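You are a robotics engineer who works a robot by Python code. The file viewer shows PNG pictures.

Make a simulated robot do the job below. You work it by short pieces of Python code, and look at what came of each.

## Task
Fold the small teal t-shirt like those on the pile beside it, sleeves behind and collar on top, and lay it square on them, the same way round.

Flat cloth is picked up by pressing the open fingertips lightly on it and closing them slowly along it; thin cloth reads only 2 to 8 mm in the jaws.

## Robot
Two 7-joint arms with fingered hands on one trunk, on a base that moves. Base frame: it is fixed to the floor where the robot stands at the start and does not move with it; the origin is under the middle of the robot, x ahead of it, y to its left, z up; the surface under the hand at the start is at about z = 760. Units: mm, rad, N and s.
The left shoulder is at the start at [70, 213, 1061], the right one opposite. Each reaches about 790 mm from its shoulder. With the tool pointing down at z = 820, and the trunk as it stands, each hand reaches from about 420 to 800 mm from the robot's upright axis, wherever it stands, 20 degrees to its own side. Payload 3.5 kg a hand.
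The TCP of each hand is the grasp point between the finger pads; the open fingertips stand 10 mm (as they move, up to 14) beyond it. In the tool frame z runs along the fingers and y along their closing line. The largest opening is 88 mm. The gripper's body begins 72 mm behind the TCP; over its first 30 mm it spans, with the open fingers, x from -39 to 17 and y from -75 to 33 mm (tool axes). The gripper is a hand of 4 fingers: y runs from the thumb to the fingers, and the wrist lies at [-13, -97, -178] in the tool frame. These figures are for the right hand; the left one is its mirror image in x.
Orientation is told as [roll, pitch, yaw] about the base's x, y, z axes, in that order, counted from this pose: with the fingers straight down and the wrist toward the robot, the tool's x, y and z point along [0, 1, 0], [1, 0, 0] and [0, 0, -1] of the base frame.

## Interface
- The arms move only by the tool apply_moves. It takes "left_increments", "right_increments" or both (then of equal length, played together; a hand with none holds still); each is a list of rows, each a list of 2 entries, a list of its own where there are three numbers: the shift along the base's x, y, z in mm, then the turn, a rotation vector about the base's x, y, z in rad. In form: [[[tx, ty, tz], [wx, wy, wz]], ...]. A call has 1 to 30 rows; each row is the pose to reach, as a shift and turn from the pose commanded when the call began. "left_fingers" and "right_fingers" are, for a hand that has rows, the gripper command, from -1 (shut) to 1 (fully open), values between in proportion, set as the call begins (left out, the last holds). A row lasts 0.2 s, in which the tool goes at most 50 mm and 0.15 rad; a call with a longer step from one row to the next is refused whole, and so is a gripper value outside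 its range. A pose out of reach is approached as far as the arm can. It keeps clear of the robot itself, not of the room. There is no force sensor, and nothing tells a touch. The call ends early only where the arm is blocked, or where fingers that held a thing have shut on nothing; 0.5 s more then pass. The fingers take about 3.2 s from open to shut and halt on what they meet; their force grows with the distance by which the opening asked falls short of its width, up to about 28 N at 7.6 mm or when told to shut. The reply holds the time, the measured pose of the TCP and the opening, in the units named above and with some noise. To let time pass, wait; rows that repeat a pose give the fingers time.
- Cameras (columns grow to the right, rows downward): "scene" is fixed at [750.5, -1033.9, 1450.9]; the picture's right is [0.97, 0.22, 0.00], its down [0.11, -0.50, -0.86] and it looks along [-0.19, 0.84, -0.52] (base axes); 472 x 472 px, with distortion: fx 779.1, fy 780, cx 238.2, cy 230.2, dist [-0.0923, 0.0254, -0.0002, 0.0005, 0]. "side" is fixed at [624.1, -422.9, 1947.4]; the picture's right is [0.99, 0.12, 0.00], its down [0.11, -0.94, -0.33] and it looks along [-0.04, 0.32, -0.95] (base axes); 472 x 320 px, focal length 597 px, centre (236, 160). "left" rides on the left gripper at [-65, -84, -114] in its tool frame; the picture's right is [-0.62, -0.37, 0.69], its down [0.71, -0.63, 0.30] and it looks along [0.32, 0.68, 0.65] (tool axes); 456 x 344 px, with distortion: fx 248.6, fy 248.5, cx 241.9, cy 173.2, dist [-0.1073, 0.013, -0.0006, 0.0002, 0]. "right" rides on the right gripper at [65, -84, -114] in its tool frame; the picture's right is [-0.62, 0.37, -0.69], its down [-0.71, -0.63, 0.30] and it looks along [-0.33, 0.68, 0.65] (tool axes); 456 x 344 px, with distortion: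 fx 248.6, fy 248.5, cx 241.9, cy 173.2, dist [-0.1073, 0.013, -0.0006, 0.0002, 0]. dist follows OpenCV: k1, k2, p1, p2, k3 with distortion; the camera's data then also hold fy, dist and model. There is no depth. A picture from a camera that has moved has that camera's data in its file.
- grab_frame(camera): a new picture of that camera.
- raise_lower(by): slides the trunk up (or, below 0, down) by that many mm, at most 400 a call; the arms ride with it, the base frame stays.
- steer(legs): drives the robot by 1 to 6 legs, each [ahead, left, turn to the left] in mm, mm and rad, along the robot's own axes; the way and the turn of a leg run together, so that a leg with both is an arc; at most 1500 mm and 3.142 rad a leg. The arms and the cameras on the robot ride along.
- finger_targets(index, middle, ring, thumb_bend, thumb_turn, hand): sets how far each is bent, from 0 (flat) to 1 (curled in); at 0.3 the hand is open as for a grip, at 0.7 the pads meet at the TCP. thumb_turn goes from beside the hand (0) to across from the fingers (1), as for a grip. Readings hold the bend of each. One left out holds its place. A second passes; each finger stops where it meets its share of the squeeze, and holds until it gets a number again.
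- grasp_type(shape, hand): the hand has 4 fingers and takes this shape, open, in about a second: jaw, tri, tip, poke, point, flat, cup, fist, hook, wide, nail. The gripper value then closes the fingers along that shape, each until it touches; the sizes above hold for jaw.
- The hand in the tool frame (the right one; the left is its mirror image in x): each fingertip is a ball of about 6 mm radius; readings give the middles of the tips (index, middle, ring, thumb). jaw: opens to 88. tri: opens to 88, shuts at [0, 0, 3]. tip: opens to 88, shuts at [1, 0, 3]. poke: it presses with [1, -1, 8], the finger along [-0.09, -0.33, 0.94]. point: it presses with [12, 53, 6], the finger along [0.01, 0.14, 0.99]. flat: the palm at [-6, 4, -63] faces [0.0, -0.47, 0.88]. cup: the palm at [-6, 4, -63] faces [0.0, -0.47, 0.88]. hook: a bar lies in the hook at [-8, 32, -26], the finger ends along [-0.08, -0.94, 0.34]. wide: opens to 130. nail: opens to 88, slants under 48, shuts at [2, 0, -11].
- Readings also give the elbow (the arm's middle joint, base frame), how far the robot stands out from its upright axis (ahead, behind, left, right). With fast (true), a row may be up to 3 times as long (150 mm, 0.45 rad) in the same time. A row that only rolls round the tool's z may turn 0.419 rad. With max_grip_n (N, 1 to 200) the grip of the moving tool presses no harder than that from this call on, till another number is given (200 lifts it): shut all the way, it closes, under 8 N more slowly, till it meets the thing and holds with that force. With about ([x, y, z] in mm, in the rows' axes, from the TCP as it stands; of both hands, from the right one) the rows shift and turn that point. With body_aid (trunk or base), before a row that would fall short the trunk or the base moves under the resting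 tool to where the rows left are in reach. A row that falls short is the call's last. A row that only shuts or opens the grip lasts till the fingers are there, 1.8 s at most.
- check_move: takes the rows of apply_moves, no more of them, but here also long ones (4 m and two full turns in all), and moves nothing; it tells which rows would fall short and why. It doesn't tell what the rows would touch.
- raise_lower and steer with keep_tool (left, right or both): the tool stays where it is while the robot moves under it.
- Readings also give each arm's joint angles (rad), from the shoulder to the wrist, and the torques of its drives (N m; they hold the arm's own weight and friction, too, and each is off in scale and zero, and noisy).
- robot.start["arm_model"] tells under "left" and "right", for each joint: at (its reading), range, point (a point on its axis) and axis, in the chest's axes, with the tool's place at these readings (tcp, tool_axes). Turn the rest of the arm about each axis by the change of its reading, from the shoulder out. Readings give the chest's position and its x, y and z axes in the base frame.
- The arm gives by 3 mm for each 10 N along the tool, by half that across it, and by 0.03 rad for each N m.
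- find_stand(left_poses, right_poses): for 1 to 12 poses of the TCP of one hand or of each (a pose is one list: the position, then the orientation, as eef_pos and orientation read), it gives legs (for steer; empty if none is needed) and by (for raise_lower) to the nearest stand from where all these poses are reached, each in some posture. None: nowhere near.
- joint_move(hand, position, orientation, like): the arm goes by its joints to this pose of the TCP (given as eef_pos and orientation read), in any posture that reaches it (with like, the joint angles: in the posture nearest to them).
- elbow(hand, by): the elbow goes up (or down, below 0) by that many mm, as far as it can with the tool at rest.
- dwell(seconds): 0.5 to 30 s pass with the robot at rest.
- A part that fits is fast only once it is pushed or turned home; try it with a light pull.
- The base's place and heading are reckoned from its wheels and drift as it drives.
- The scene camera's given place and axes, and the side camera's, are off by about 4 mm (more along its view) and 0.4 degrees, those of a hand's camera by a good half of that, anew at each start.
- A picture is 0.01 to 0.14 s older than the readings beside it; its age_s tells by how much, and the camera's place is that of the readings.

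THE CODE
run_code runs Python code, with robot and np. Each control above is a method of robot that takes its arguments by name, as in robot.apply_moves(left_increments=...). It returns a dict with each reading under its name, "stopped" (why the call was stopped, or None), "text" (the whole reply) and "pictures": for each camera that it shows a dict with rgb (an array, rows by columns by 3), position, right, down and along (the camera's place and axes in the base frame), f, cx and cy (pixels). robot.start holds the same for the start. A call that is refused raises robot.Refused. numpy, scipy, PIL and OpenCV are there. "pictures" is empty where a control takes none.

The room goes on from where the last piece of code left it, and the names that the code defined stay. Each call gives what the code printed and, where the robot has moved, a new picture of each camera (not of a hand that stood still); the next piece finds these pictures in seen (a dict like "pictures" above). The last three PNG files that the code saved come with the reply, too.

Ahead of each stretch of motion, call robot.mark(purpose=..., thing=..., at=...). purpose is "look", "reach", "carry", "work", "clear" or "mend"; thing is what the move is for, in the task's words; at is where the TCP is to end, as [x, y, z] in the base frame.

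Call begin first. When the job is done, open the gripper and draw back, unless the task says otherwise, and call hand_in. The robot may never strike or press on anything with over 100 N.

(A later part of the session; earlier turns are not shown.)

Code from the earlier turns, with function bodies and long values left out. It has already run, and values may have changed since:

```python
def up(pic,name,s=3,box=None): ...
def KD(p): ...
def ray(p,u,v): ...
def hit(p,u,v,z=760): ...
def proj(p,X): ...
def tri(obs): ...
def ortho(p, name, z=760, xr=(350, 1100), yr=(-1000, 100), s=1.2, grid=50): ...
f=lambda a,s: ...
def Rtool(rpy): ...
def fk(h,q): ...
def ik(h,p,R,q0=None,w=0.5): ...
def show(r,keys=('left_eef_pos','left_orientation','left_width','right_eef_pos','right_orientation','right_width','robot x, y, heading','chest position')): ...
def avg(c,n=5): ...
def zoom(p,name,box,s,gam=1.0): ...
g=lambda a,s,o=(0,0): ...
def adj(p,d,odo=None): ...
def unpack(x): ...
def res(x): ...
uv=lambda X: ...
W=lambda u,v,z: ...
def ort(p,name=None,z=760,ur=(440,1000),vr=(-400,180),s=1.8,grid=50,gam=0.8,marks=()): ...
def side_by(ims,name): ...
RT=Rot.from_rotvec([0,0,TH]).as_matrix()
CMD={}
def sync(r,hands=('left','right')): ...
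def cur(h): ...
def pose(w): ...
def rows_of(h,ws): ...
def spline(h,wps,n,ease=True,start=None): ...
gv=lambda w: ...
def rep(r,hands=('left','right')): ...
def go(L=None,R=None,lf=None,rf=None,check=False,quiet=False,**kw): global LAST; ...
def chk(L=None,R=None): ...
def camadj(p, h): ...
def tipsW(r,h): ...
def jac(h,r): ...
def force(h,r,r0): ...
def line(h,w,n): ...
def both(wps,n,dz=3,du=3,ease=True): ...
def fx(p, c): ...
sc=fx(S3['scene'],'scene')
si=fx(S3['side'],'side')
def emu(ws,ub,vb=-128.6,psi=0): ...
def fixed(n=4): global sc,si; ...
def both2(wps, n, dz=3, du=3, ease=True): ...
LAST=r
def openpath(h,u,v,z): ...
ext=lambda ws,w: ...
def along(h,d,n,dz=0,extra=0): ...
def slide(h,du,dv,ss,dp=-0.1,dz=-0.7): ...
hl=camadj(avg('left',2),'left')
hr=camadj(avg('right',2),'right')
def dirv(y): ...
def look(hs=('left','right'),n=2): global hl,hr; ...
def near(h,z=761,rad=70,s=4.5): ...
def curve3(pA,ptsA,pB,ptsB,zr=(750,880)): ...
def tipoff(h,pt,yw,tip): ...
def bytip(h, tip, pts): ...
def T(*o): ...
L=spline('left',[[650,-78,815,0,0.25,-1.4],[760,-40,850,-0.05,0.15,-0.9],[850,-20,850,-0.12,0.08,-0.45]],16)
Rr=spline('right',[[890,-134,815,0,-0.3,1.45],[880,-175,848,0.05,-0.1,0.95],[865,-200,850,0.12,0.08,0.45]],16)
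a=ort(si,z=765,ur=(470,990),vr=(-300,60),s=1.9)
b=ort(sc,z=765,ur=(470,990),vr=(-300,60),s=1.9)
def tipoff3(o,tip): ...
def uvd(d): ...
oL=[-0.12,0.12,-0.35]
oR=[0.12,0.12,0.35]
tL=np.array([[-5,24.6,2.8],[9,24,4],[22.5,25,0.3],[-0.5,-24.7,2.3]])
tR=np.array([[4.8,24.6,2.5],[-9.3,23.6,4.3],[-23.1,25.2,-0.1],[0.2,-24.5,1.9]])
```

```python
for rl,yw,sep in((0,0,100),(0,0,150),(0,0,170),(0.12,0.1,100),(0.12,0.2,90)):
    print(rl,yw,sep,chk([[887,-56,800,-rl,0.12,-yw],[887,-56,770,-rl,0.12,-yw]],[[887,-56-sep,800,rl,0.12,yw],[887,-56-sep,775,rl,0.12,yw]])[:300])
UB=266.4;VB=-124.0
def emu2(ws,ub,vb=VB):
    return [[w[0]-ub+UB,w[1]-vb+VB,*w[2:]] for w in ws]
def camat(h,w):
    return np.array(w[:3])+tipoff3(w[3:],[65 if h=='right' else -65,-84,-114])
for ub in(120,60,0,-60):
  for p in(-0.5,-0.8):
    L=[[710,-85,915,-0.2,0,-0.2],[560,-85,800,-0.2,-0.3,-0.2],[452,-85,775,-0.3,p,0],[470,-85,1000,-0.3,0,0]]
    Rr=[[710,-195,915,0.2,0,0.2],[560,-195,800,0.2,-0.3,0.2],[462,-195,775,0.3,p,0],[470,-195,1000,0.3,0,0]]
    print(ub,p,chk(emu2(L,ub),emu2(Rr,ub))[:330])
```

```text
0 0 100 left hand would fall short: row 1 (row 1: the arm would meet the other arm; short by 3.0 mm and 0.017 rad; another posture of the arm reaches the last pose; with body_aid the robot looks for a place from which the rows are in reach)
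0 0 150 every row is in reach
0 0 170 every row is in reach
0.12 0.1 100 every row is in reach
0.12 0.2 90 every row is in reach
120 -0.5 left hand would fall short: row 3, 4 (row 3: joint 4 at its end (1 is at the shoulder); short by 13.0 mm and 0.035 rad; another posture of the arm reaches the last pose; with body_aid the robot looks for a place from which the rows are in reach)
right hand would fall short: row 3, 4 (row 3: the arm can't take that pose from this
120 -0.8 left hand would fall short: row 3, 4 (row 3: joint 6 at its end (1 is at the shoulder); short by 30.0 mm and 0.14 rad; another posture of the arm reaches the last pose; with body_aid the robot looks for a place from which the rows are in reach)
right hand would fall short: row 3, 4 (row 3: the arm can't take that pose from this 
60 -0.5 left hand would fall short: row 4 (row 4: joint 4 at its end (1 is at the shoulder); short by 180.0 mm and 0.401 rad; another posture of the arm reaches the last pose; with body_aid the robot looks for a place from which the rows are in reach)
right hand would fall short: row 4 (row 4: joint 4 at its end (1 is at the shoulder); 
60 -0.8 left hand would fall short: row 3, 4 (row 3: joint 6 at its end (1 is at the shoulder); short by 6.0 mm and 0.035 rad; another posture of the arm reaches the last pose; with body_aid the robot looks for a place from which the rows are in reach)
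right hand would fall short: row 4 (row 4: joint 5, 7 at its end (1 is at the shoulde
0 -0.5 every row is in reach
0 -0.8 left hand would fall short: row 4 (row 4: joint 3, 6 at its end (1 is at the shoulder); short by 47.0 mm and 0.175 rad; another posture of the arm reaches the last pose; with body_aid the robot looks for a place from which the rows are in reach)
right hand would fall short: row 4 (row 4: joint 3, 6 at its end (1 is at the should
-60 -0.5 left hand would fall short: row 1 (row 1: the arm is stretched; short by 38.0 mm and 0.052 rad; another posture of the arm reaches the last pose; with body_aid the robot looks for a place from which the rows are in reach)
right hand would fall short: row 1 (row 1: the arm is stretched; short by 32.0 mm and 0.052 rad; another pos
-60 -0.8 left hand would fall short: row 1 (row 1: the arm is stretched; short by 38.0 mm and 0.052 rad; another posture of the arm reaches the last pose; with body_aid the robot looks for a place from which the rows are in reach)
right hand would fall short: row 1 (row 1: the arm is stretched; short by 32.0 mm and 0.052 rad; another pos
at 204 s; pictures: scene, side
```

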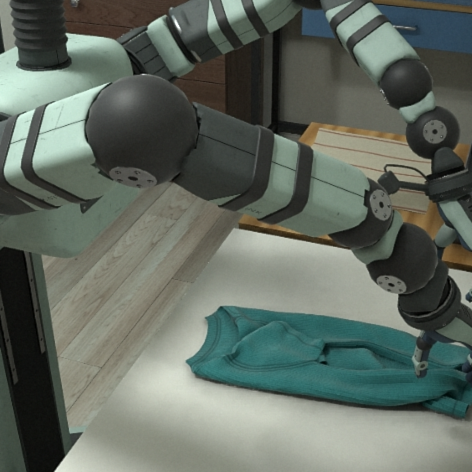

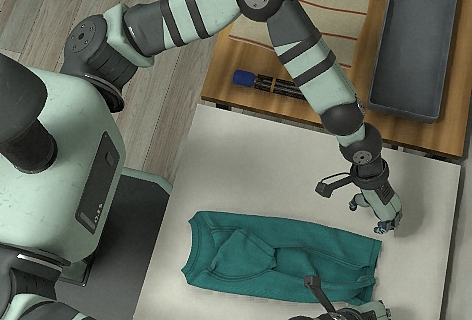

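```python
oL=[-0.10,0.06,-0.3];oR=[0.10,0.06,0.3]
gL=[889,-56,765.5]+oL;gR=[891.5,-160,770.5]+oR
print(np.linalg.norm(camat('left',gL)-camat('right',gR)))
robot.mark(purpose="reach",thing="hem of the teal t-shirt",at=W(*gL[:3]).tolist())
L=spline('left',[[882,-50,818]+oL,[889,-56,788]+oL],9)
Rr=spline('right',[[887,-168,822]+oR,[891.5,-160,795]+oR],9)
print(chk(L,Rr))
r=go(L,Rr,lf=gv(38),rf=gv(38));rfree=r
look(n=3)
side_by([near('left',z=763),near('right',z=765)],'a.png')
side_by([zoom(hl,None,(150,60,400,320),3.2,0.7),zoom(hr,None,(70,60,320,320),3.2,0.7)],'b.png')
print(tipsW(r,'left').round(1),tipsW(r,'right').round(1))
```

```text
47.80801391692911
every row is in reach
t 206.0 stopped: None chest z 1060.2
  left meas [886.8 -55.8 789.1] [-0.103  0.059 -0.298] err [-2.2  0.2  1.1] w 38.6 tq [16.41, 0.45, 3.1, -4.1, -0.83, 0.46, -0.05] 
     tips [[-5.2, 24.2, 3.0], [9.0, 25.0, 3.6], [23.1, 24.3, 0.6], [-0.1, -25.7, 1.9]] bend [0.53, 0.53, 0.53, 0.51, 1.0]
  right meas [ 889.3 -159.6  796.2] [0.099 0.061 0.301] err [-2.2  0.4  1.2] w 37.8 tq [16.35, 0.8, 3.28, -3.61, -0.51, 0.37, -0.02] 
     tips [[5.8, 25.1, 2.8], [-8.9, 24.4, 3.7], [-22.6, 25.9, 0.1], [-0.4, -25.1, 2.4]] bend [0.53, 0.53, 0.52, 0.53, 1.0]
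[[908.1 -68.1 785.2]
 [912.9 -54.8 783.1]
 [916.5 -40.9 784.7]
 [862.  -48.5 788.7]] [[ 911.4 -146.5  792.5]
 [ 914.9 -160.6  790.2]
 [ 920.6 -173.5  792.3]
 [ 865.3 -167.3  795.3]]
at 206 s; pictures: scene, right, left, side, a.png, b.png
```

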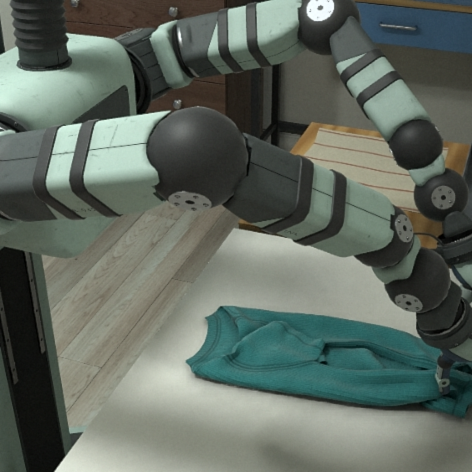

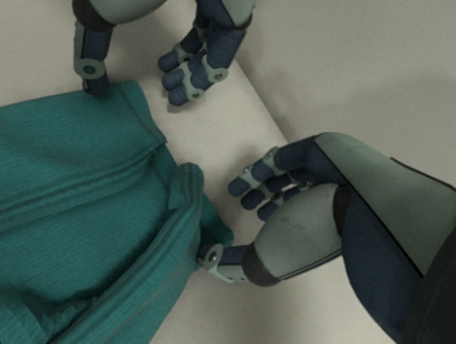

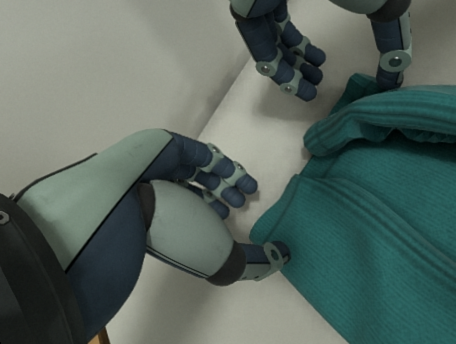

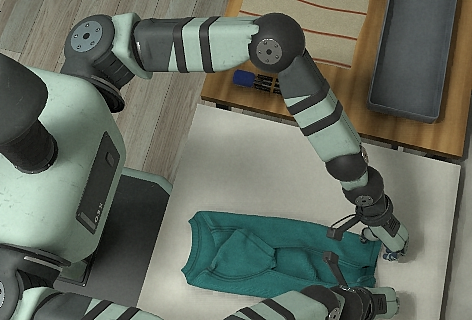

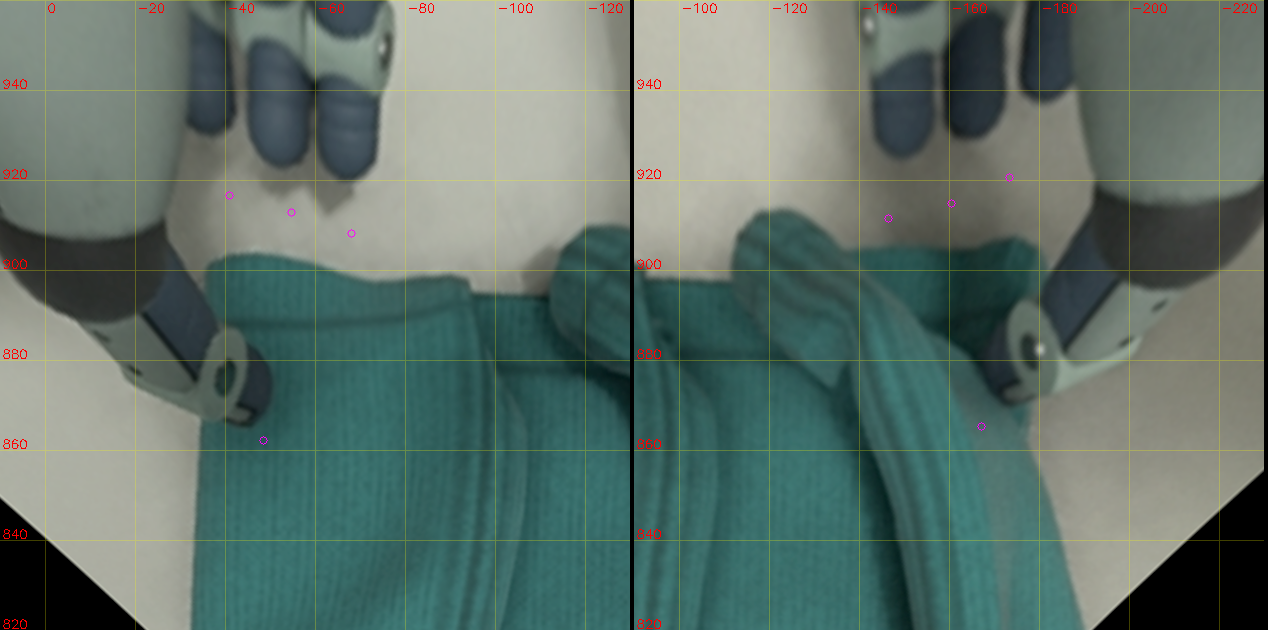

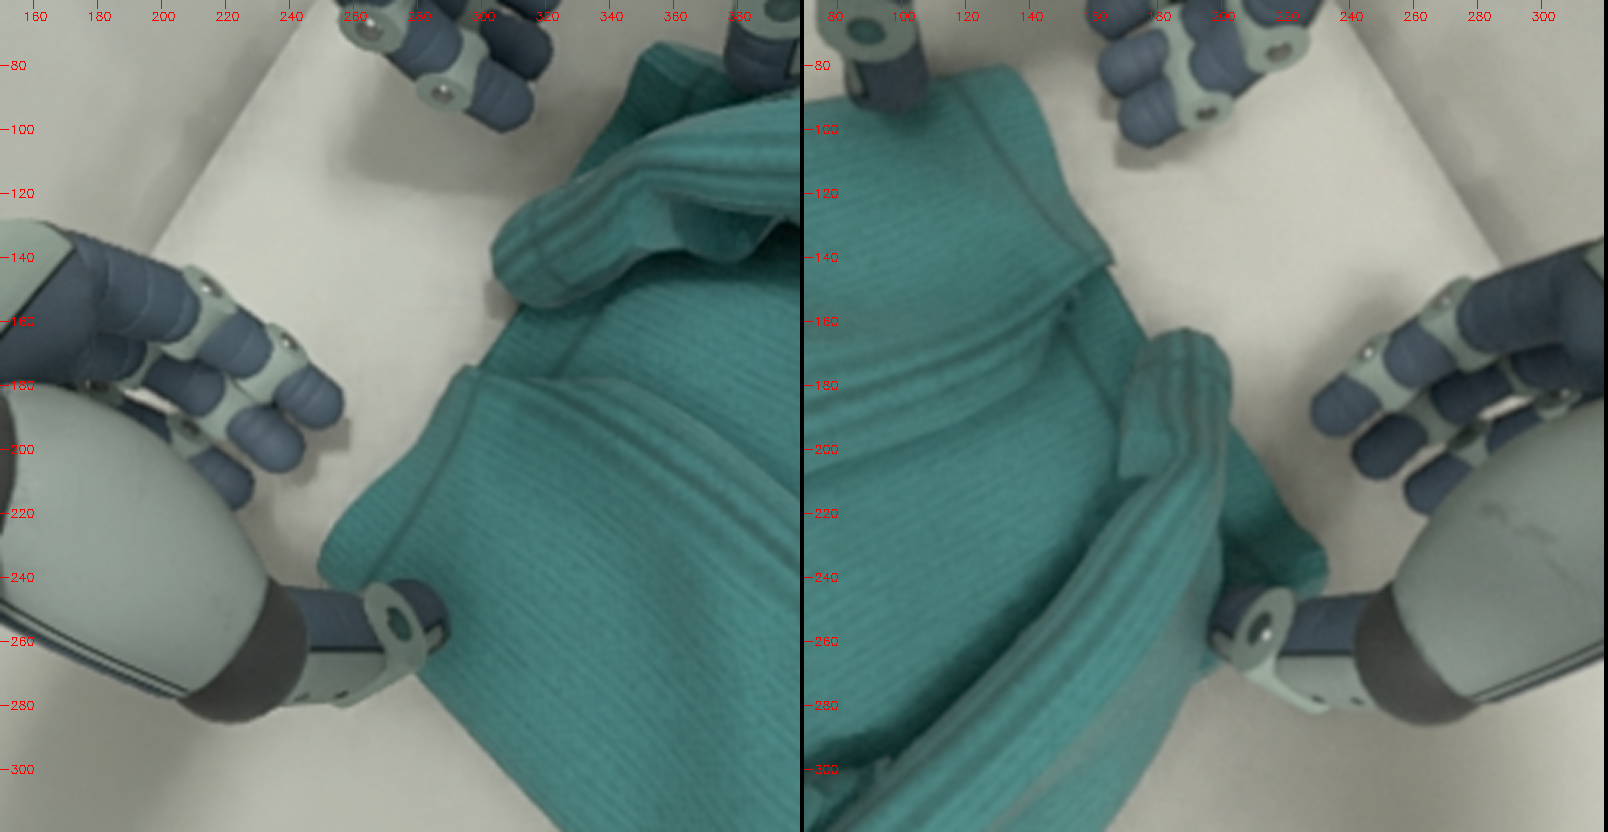

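```python
gR=[893,-159,770.5]+oR
L=spline('left',[gL],5);Rr=spline('right',[gR],5)
r=go(L,Rr)
print(force('left',r,rfree).round(1),force('right',r,rfree).round(1))
look(n=3)
side_by([zoom(hl,None,(150,60,400,320),3.2,0.7),zoom(hr,None,(70,60,320,320),3.2,0.7)],'b.png')
print(tipsW(r,'left').round(1),tipsW(r,'right').round(1))
```

```text
t 207.3 stopped: None chest z 1060.4
  left meas [886.8 -55.4 768. ] [-0.101  0.058 -0.299] err [-2.2  0.6  2.5] w 38.6 tq [15.48, 0.03, 3.05, -3.75, -0.57, 0.23, -0.01] 
     tips [[-5.2, 24.2, 3.0], [9.0, 25.0, 3.6], [23.1, 24.3, 0.6], [-0.1, -25.7, 1.9]] bend [0.53, 0.53, 0.53, 0.51, 1.0]
  right meas [ 890.8 -158.4  773.3] [0.099 0.059 0.301] err [-2.2  0.6  2.8] w 37.8 tq [14.22, 0.36, 2.33, -3.33, -0.14, 0.02, -0.08] 
     tips [[5.8, 25.1, 2.8], [-8.9, 24.4, 3.7], [-22.6, 25.9, 0.1], [-0.4, -25.1, 2.4]] bend [0.53, 0.53, 0.52, 0.53, 1.0]
[ 0.9 -0.1  1. ] [-0.   0.3  3.5]
[[908.1 -67.7 764.1]
 [912.9 -54.4 762.1]
 [916.6 -40.6 763.7]
 [862.1 -48.1 767.6]] [[ 912.8 -145.3  769.6]
 [ 916.3 -159.4  767.3]
 [ 922.  -172.3  769.4]
 [ 866.8 -166.1  772.4]]
at 207 s; pictures: scene, right, left, side, b.png
```

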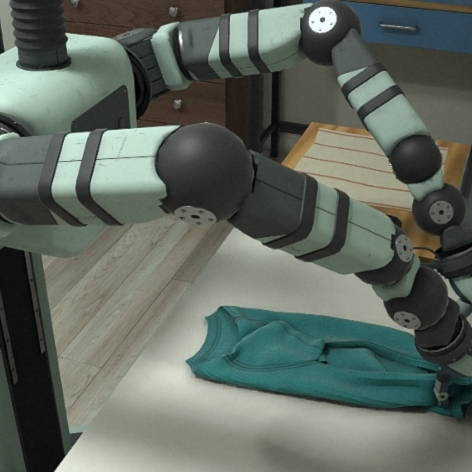

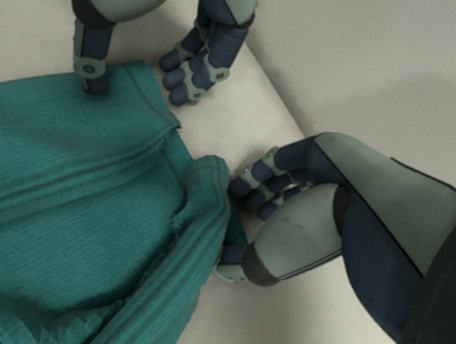

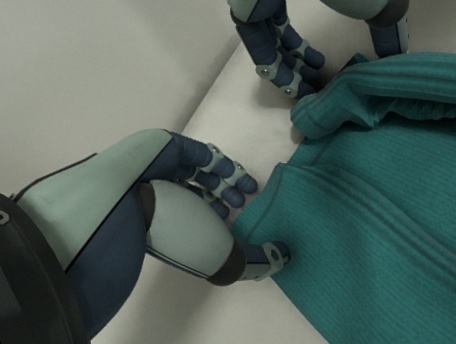

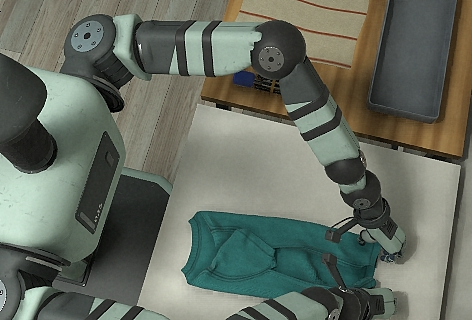

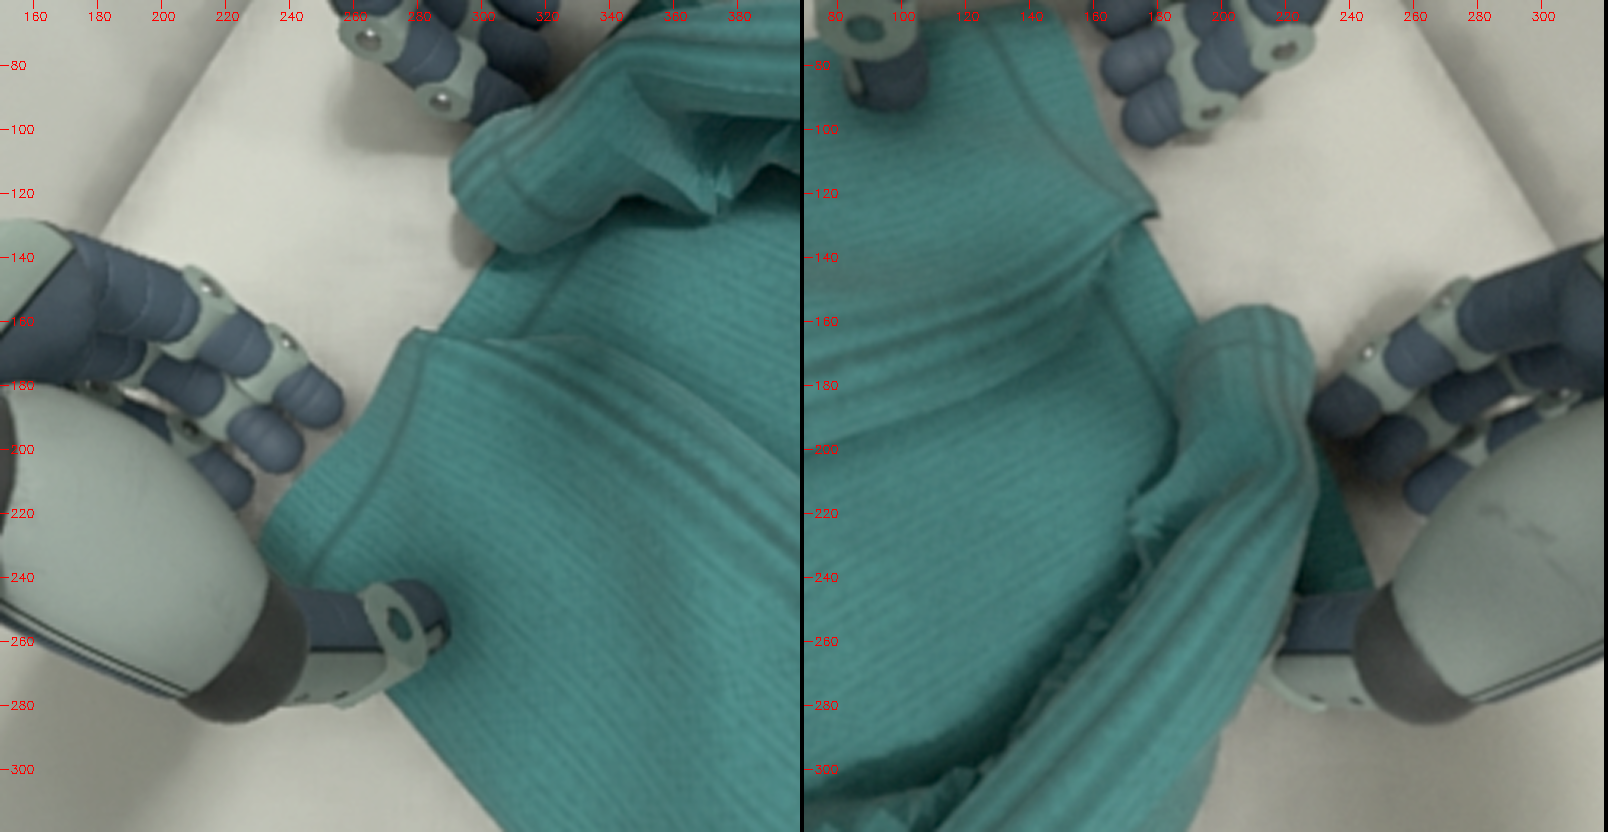

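```python
robot.mark(purpose="work",thing="hem of the teal t-shirt",at=W(889,-56,763).tolist())
L=line('left',[889,-56,763.2]+oL,2);Rr=line('right',[893,-159,769.2]+oR,2)
r=go(L,Rr,quiet=True)
print(force('left',r,rfree).round(1),force('right',r,rfree).round(1))
L=line('left',[892,-57,763.0]+oL,9);Rr=line('right',[896,-158,769.0]+oR,9)
r=go(L,Rr,lf=-1,rf=-1)
print(force('left',r,rfree).round(1),force('right',r,rfree).round(1))
look(n=3)
side_by([zoom(hl,None,(150,60,400,320),3.2,0.7),zoom(hr,None,(70,60,320,320),3.2,0.7)],'b.png')
print(tipsW(r,'left').round(1),tipsW(r,'right').round(1))
```

```text
[ 2.7 -1.   2.6] [0.5 0.7 4.5]
t 212.3 stopped: None chest z 1060.2
  left meas [889.4 -57.  767.6] [-0.103  0.059 -0.299] err [-2.6 -0.   4.6] w 0.0 tq [14.04, 0.12, 2.15, -3.17, -0.31, 0.25, -0.07] 
     tips [[-6.0, 3.2, 4.7], [9.7, 1.7, 2.2], [22.7, -1.6, -0.2], [0.9, -10.1, 2.9]] bend [0.7, 0.71, 0.72, 0.67, 1.0]
  right meas [ 893.  -157.4  772.5] [0.099 0.061 0.303] err [-3.   0.6  3.5] w 0.0 tq [14.12, 0.67, 1.96, -2.99, 0.02, 0.17, -0.07] 
     tips [[5.8, 1.1, 3.1], [-7.5, 2.6, 3.4], [-23.3, -0.5, -0.2], [-0.8, -5.1, 2.2]] bend [0.71, 0.71, 0.72, 0.71, 1.0]
[ 0.  -0.2  4.3] [-0.5  0.7  4.3]
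[[890.4 -64.1 763.4]
 [893.7 -48.5 764.3]
 [894.5 -34.9 765.6]
 [879.8 -53.4 765.2]] [[ 892.1 -151.4  769.9]
 [ 897.4 -163.5  768.2]
 [ 899.3 -179.8  770.4]
 [ 888.2 -159.5  770.5]]
at 212 s; pictures: scene, right, left, side, b.png
```

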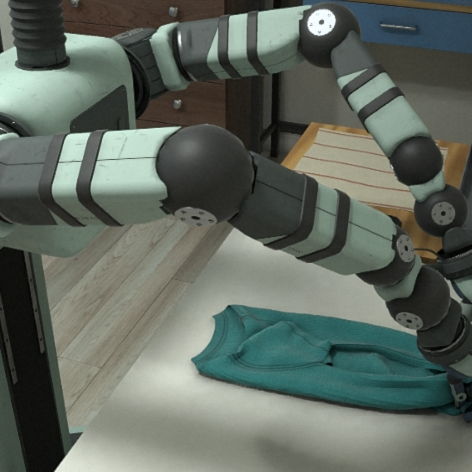

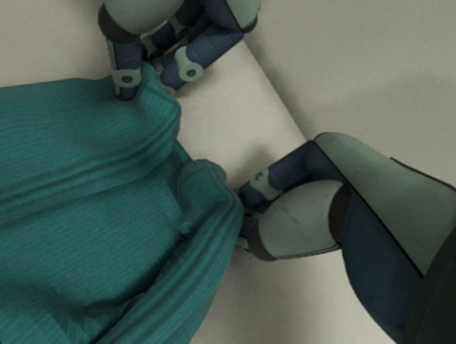

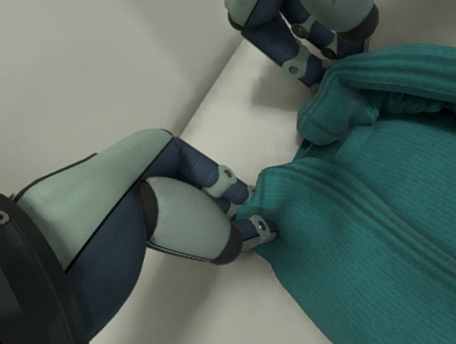

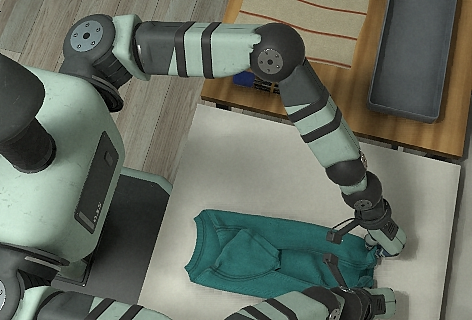

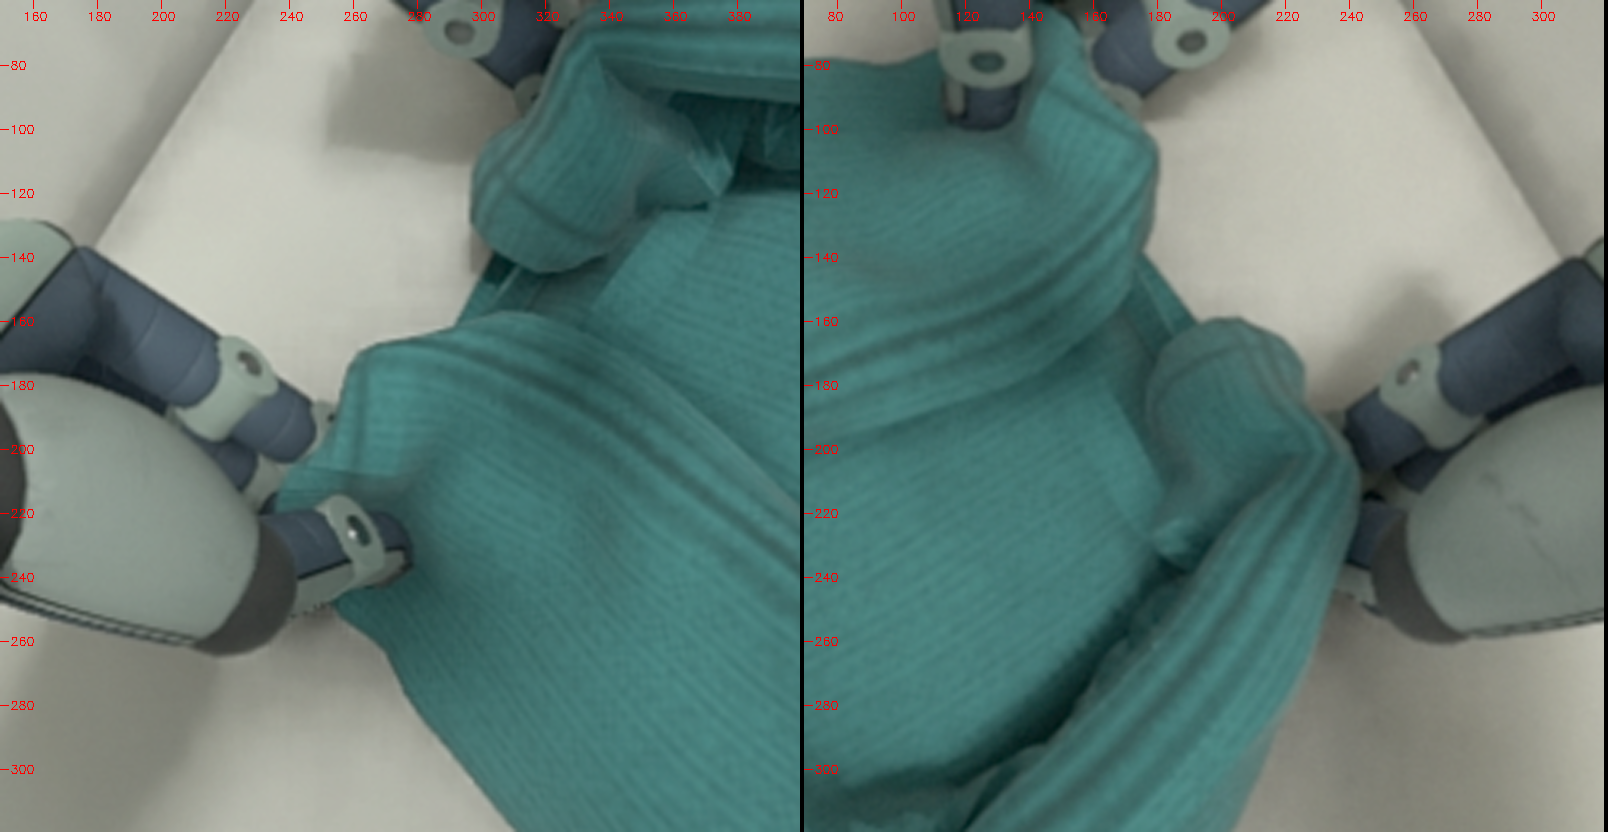

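```python
robot.mark(purpose="work",thing="hem of the teal t-shirt (fold in half)",at=W(720,-80,915).tolist())
L=spline('left',[[891,-56,790]+oL,[878,-55,832,-0.12,0.06,-0.25]],9)
Rr=spline('right',[[896,-160,796]+oR,[885,-166,837,0.12,0.06,0.25]],9)
r=go(L,Rr)
print(force('left',r,rfree).round(1),force('right',r,rfree).round(1))
fixed(3);look(n=3)
side_by([zoom(hl,None,(0,0,456,344),1.8,0.7),zoom(hr,None,(0,0,456,344),1.8,0.7)],'b.png')
side_by([zoom(sc,None,(170,240,472,440),3,0.7),zoom(si,None,(170,190,410,320),3.5,0.7)],'c.png')
```

```text
t 214.5 stopped: None chest z 1061.5
  left meas [875.7 -55.  834. ] [-0.122  0.057 -0.256] err [-2.3 -0.   2. ] w 0.0 tq [16.3, 0.8, 3.14, -4.29, -0.25, 0.37, -0.05] 
     tips [[-6.0, 3.2, 4.7], [9.7, 1.7, 2.2], [22.7, -1.6, -0.2], [0.9, -10.1, 2.9]] bend [0.69, 0.71, 0.72, 0.68, 1.0]
  right meas [ 882.7 -165.6  838.2] [0.124 0.058 0.254] err [-2.3  0.4  1.2] w 0.0 tq [15.2, 0.89, 2.86, -4.35, -0.1, 0.3, -0.07] 
     tips [[4.6, 0.6, 2.8], [-8.6, 2.6, 3.3], [-23.3, -0.5, -0.2], [-0.8, -5.1, 2.2]] bend [0.71, 0.71, 0.72, 0.72, 1.0]
[ 1.5 -1.9 -1.2] [-0.6  0.9  1.4]
at 215 s; pictures: scene, right, left, side, b.png, c.png
```

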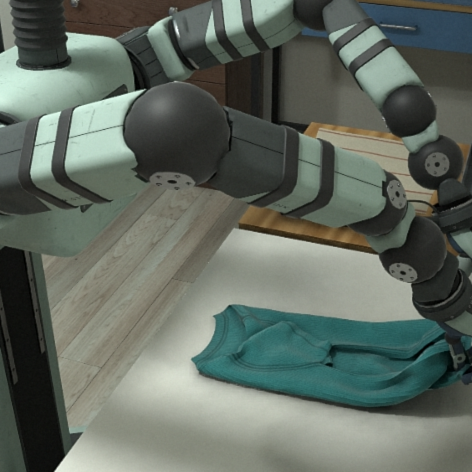

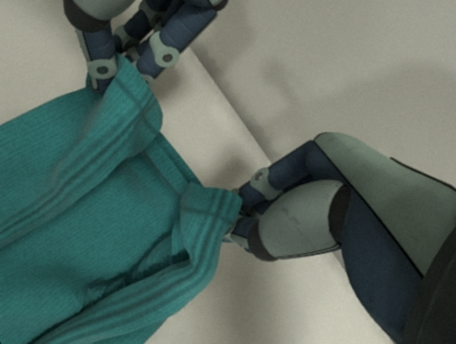

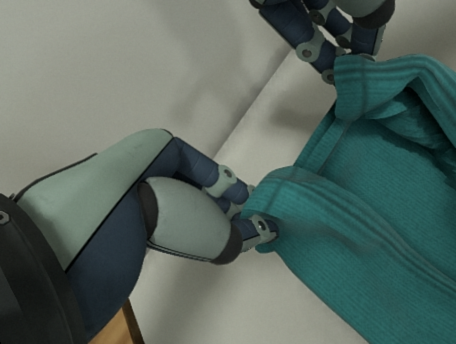

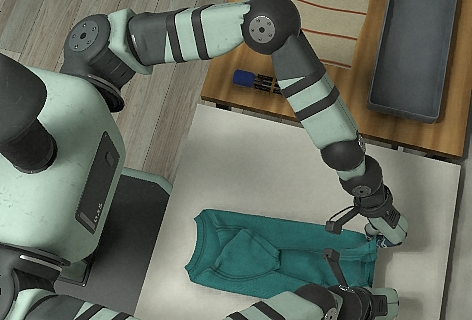

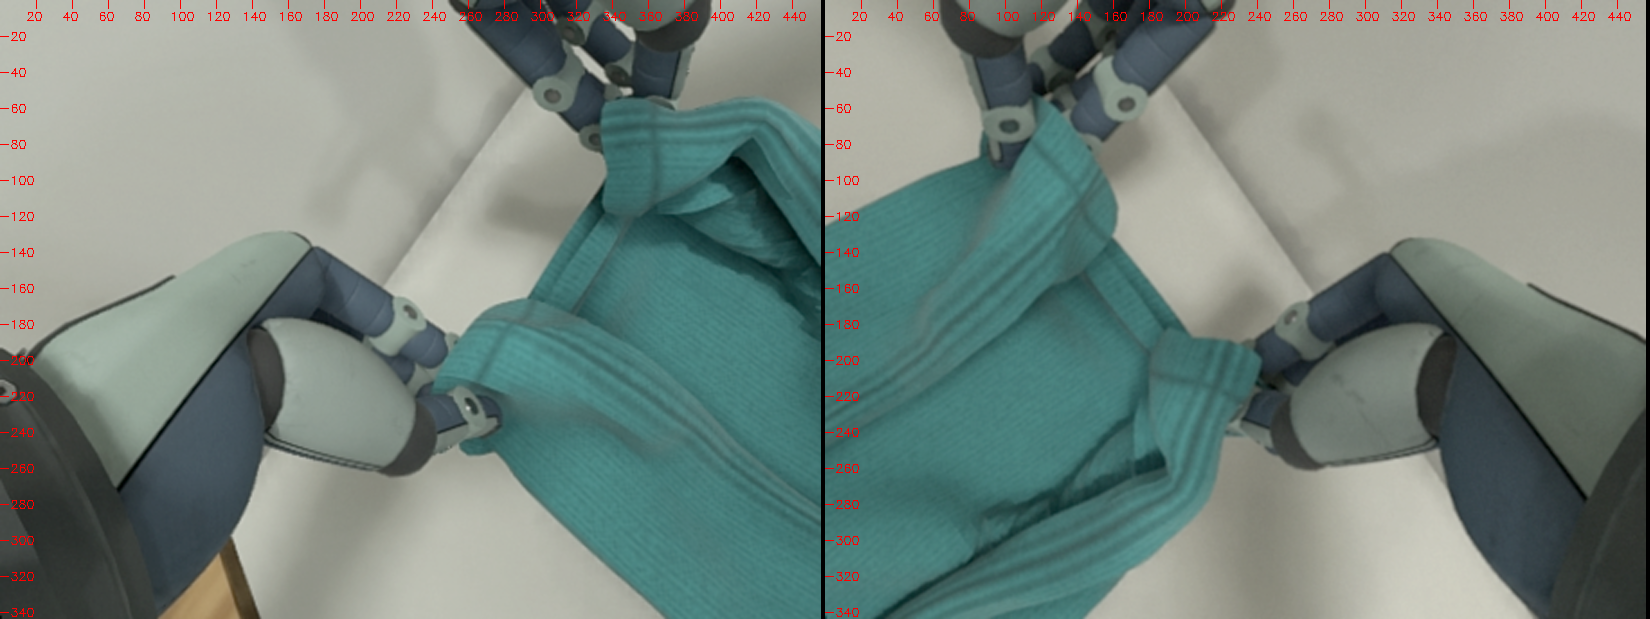

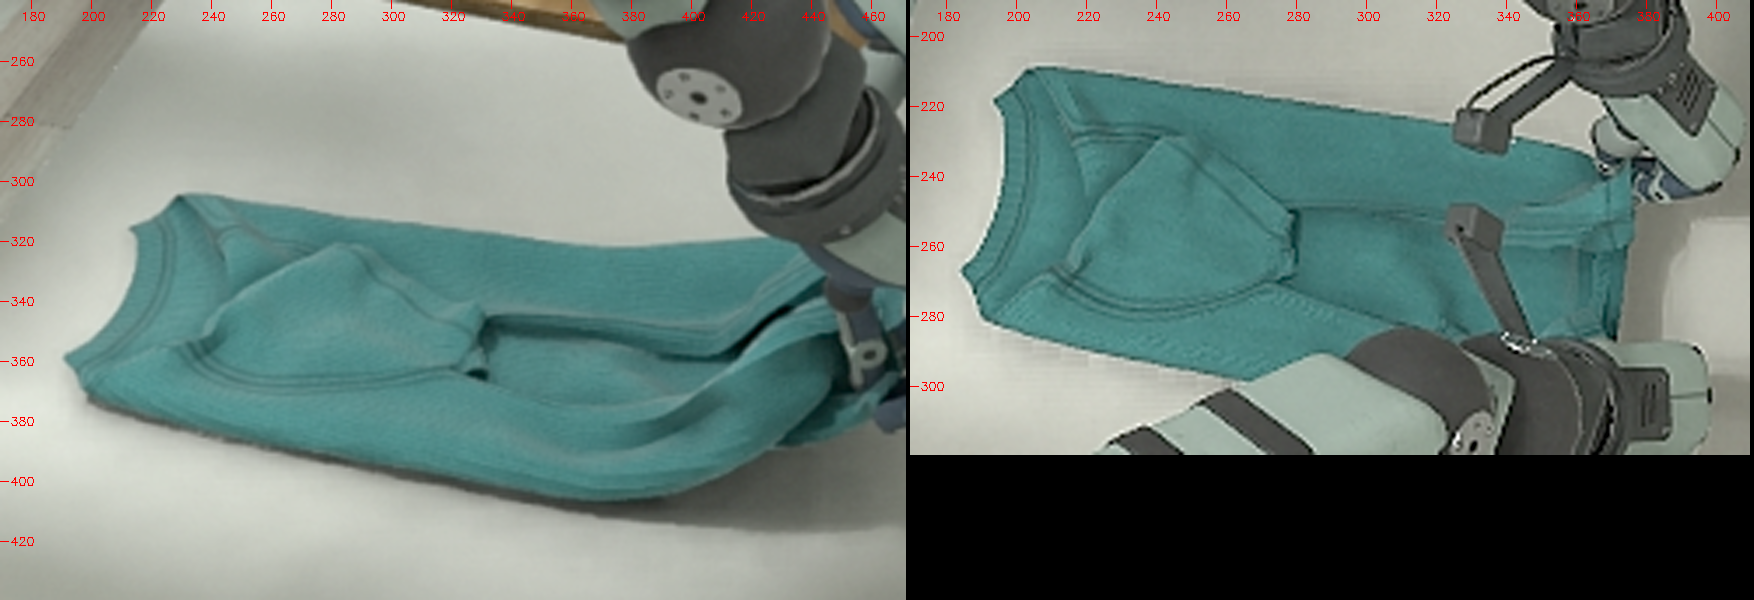

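```python
a=ort(si,z=762,ur=(450,790),vr=(-270,10),s=2.8,grid=25)
b=ort(sc,z=762,ur=(450,790),vr=(-270,10),s=2.8,grid=25)
side_by([a,b],'a.png')
L=spline('left',[[852,-58,880,-0.14,0.03,-0.2],[808,-63,915,-0.17,0,-0.16]],8)
Rr=spline('right',[[860,-170,885,0.14,0.03,0.2],[816,-176,920,0.17,0,0.2]],8)
print(chk(L,Rr),np.linalg.norm(camat('left',L[-1])-camat('right',Rr[-1])))
```

```text
every row is in reach 55.631874076317814
at 218 s; pictures: scene, side, a.png
```

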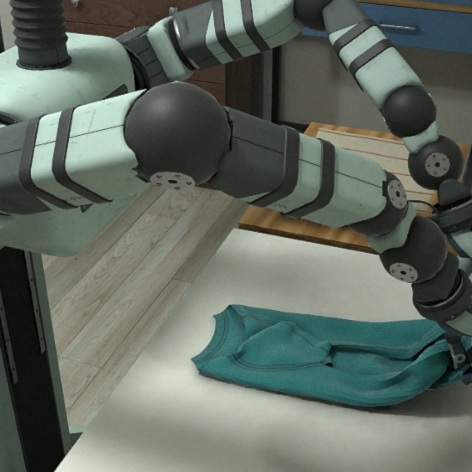

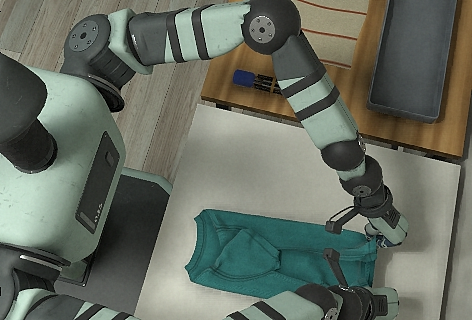

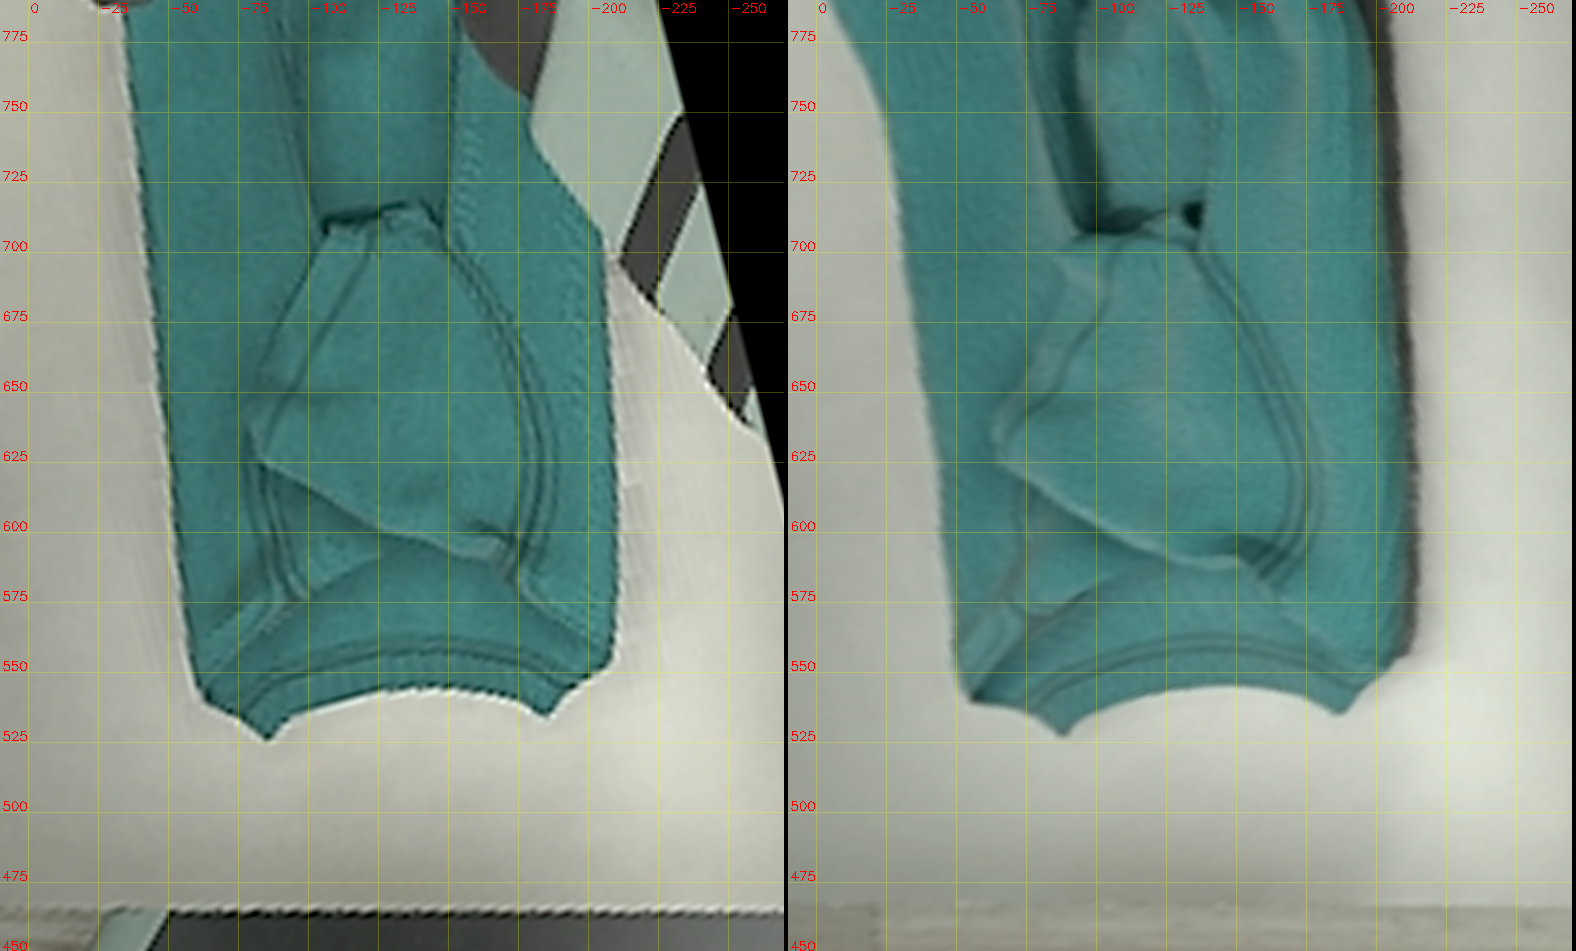

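```python
r=go(L,Rr,quiet=True)
c0={h:CMD[h] for h in CMD};rb=r
r=robot.steer(legs=[[-160,-13,0]]);LAST=r
print(r['text'][:300]);print(r['stopped'])
print(uv(np.array(r['chest position'])).round(1),np.array(r['chest axes'])[0])
# carry the commanded poses along with the chest
A0=np.array(rb['chest axes']).T;A1=np.array(r['chest axes']).T
D=A1@A0.T
for h in c0: CMD[h]=(np.array(r['chest position'])+D@(c0[h][0]-np.array(rb['chest position'])),D@c0[h][1])
rep(r,['left','right']);print(cur('left').round(2),cur('right').round(2))
fixed(3);look(n=3)
side_by([zoom(hl,None,(0,0,456,344),1.8,0.7),zoom(hr,None,(0,0,456,344),1.8,0.7)],'b.png')
side_by([zoom(sc,None,(150,180,452,440),3,0.7),zoom(si,None,(150,170,390,320),3.5,0.7)],'c.png')
```

```text
time: 223.1
left_eef_pos: [631.3, -159.7, 916.0]
left_orientation: [-0.168, 0.002, -0.295]
left_width: 0.0
left_shape: jaw
left_bend: [0.69, 0.71, 0.72, 0.68, 1.0]
left_fingertips: [[-6.0, 3.2, 4.7], [9.0, 2.2, 3.8], [22.7, -1.6, -0.2], [0.9, -10.1, 2.9]]
left_joint angles: [2.318, 0.377, 0.84, 1.85
None
[ 108.  -137.3 1060.7] [ 0.992 -0.13  -0.004]
t 223.1 stopped: None chest z 1060.7
  left meas [646.8 -75.2 916. ] [-0.168  0.002 -0.163] err [-1.7  0.6  1.4] w 0.0 tq [13.32, 0.36, 3.47, -3.89, -0.19, 0.48, -0.04] 
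     tips [[-6.0, 3.2, 4.7], [9.0, 2.2, 3.8], [22.7, -1.6, -0.2], [0.9, -10.1, 2.9]] bend [0.69, 0.71, 0.72, 0.68, 1.0]
  right meas [ 654.3 -188.   920.6] [ 0.169 -0.002  0.2  ] err [-2.   0.8  1. ] w 0.0 tq [12.84, 0.28, 3.31, -3.99, -0.02, 0.39, -0.06] 
     tips [[4.6, 0.6, 2.8], [-8.6, 2.6, 3.3], [-23.3, -0.5, -0.2], [-0.8, -4.4, 1.9]] bend [0.71, 0.71, 0.72, 0.72, 1.0]
[648.5  -75.84 914.58  -0.17   0.    -0.16] [ 656.3  -188.85  919.61    0.17    0.      0.2 ]
at 223 s; pictures: scene, right, left, side, b.png, c.png
```

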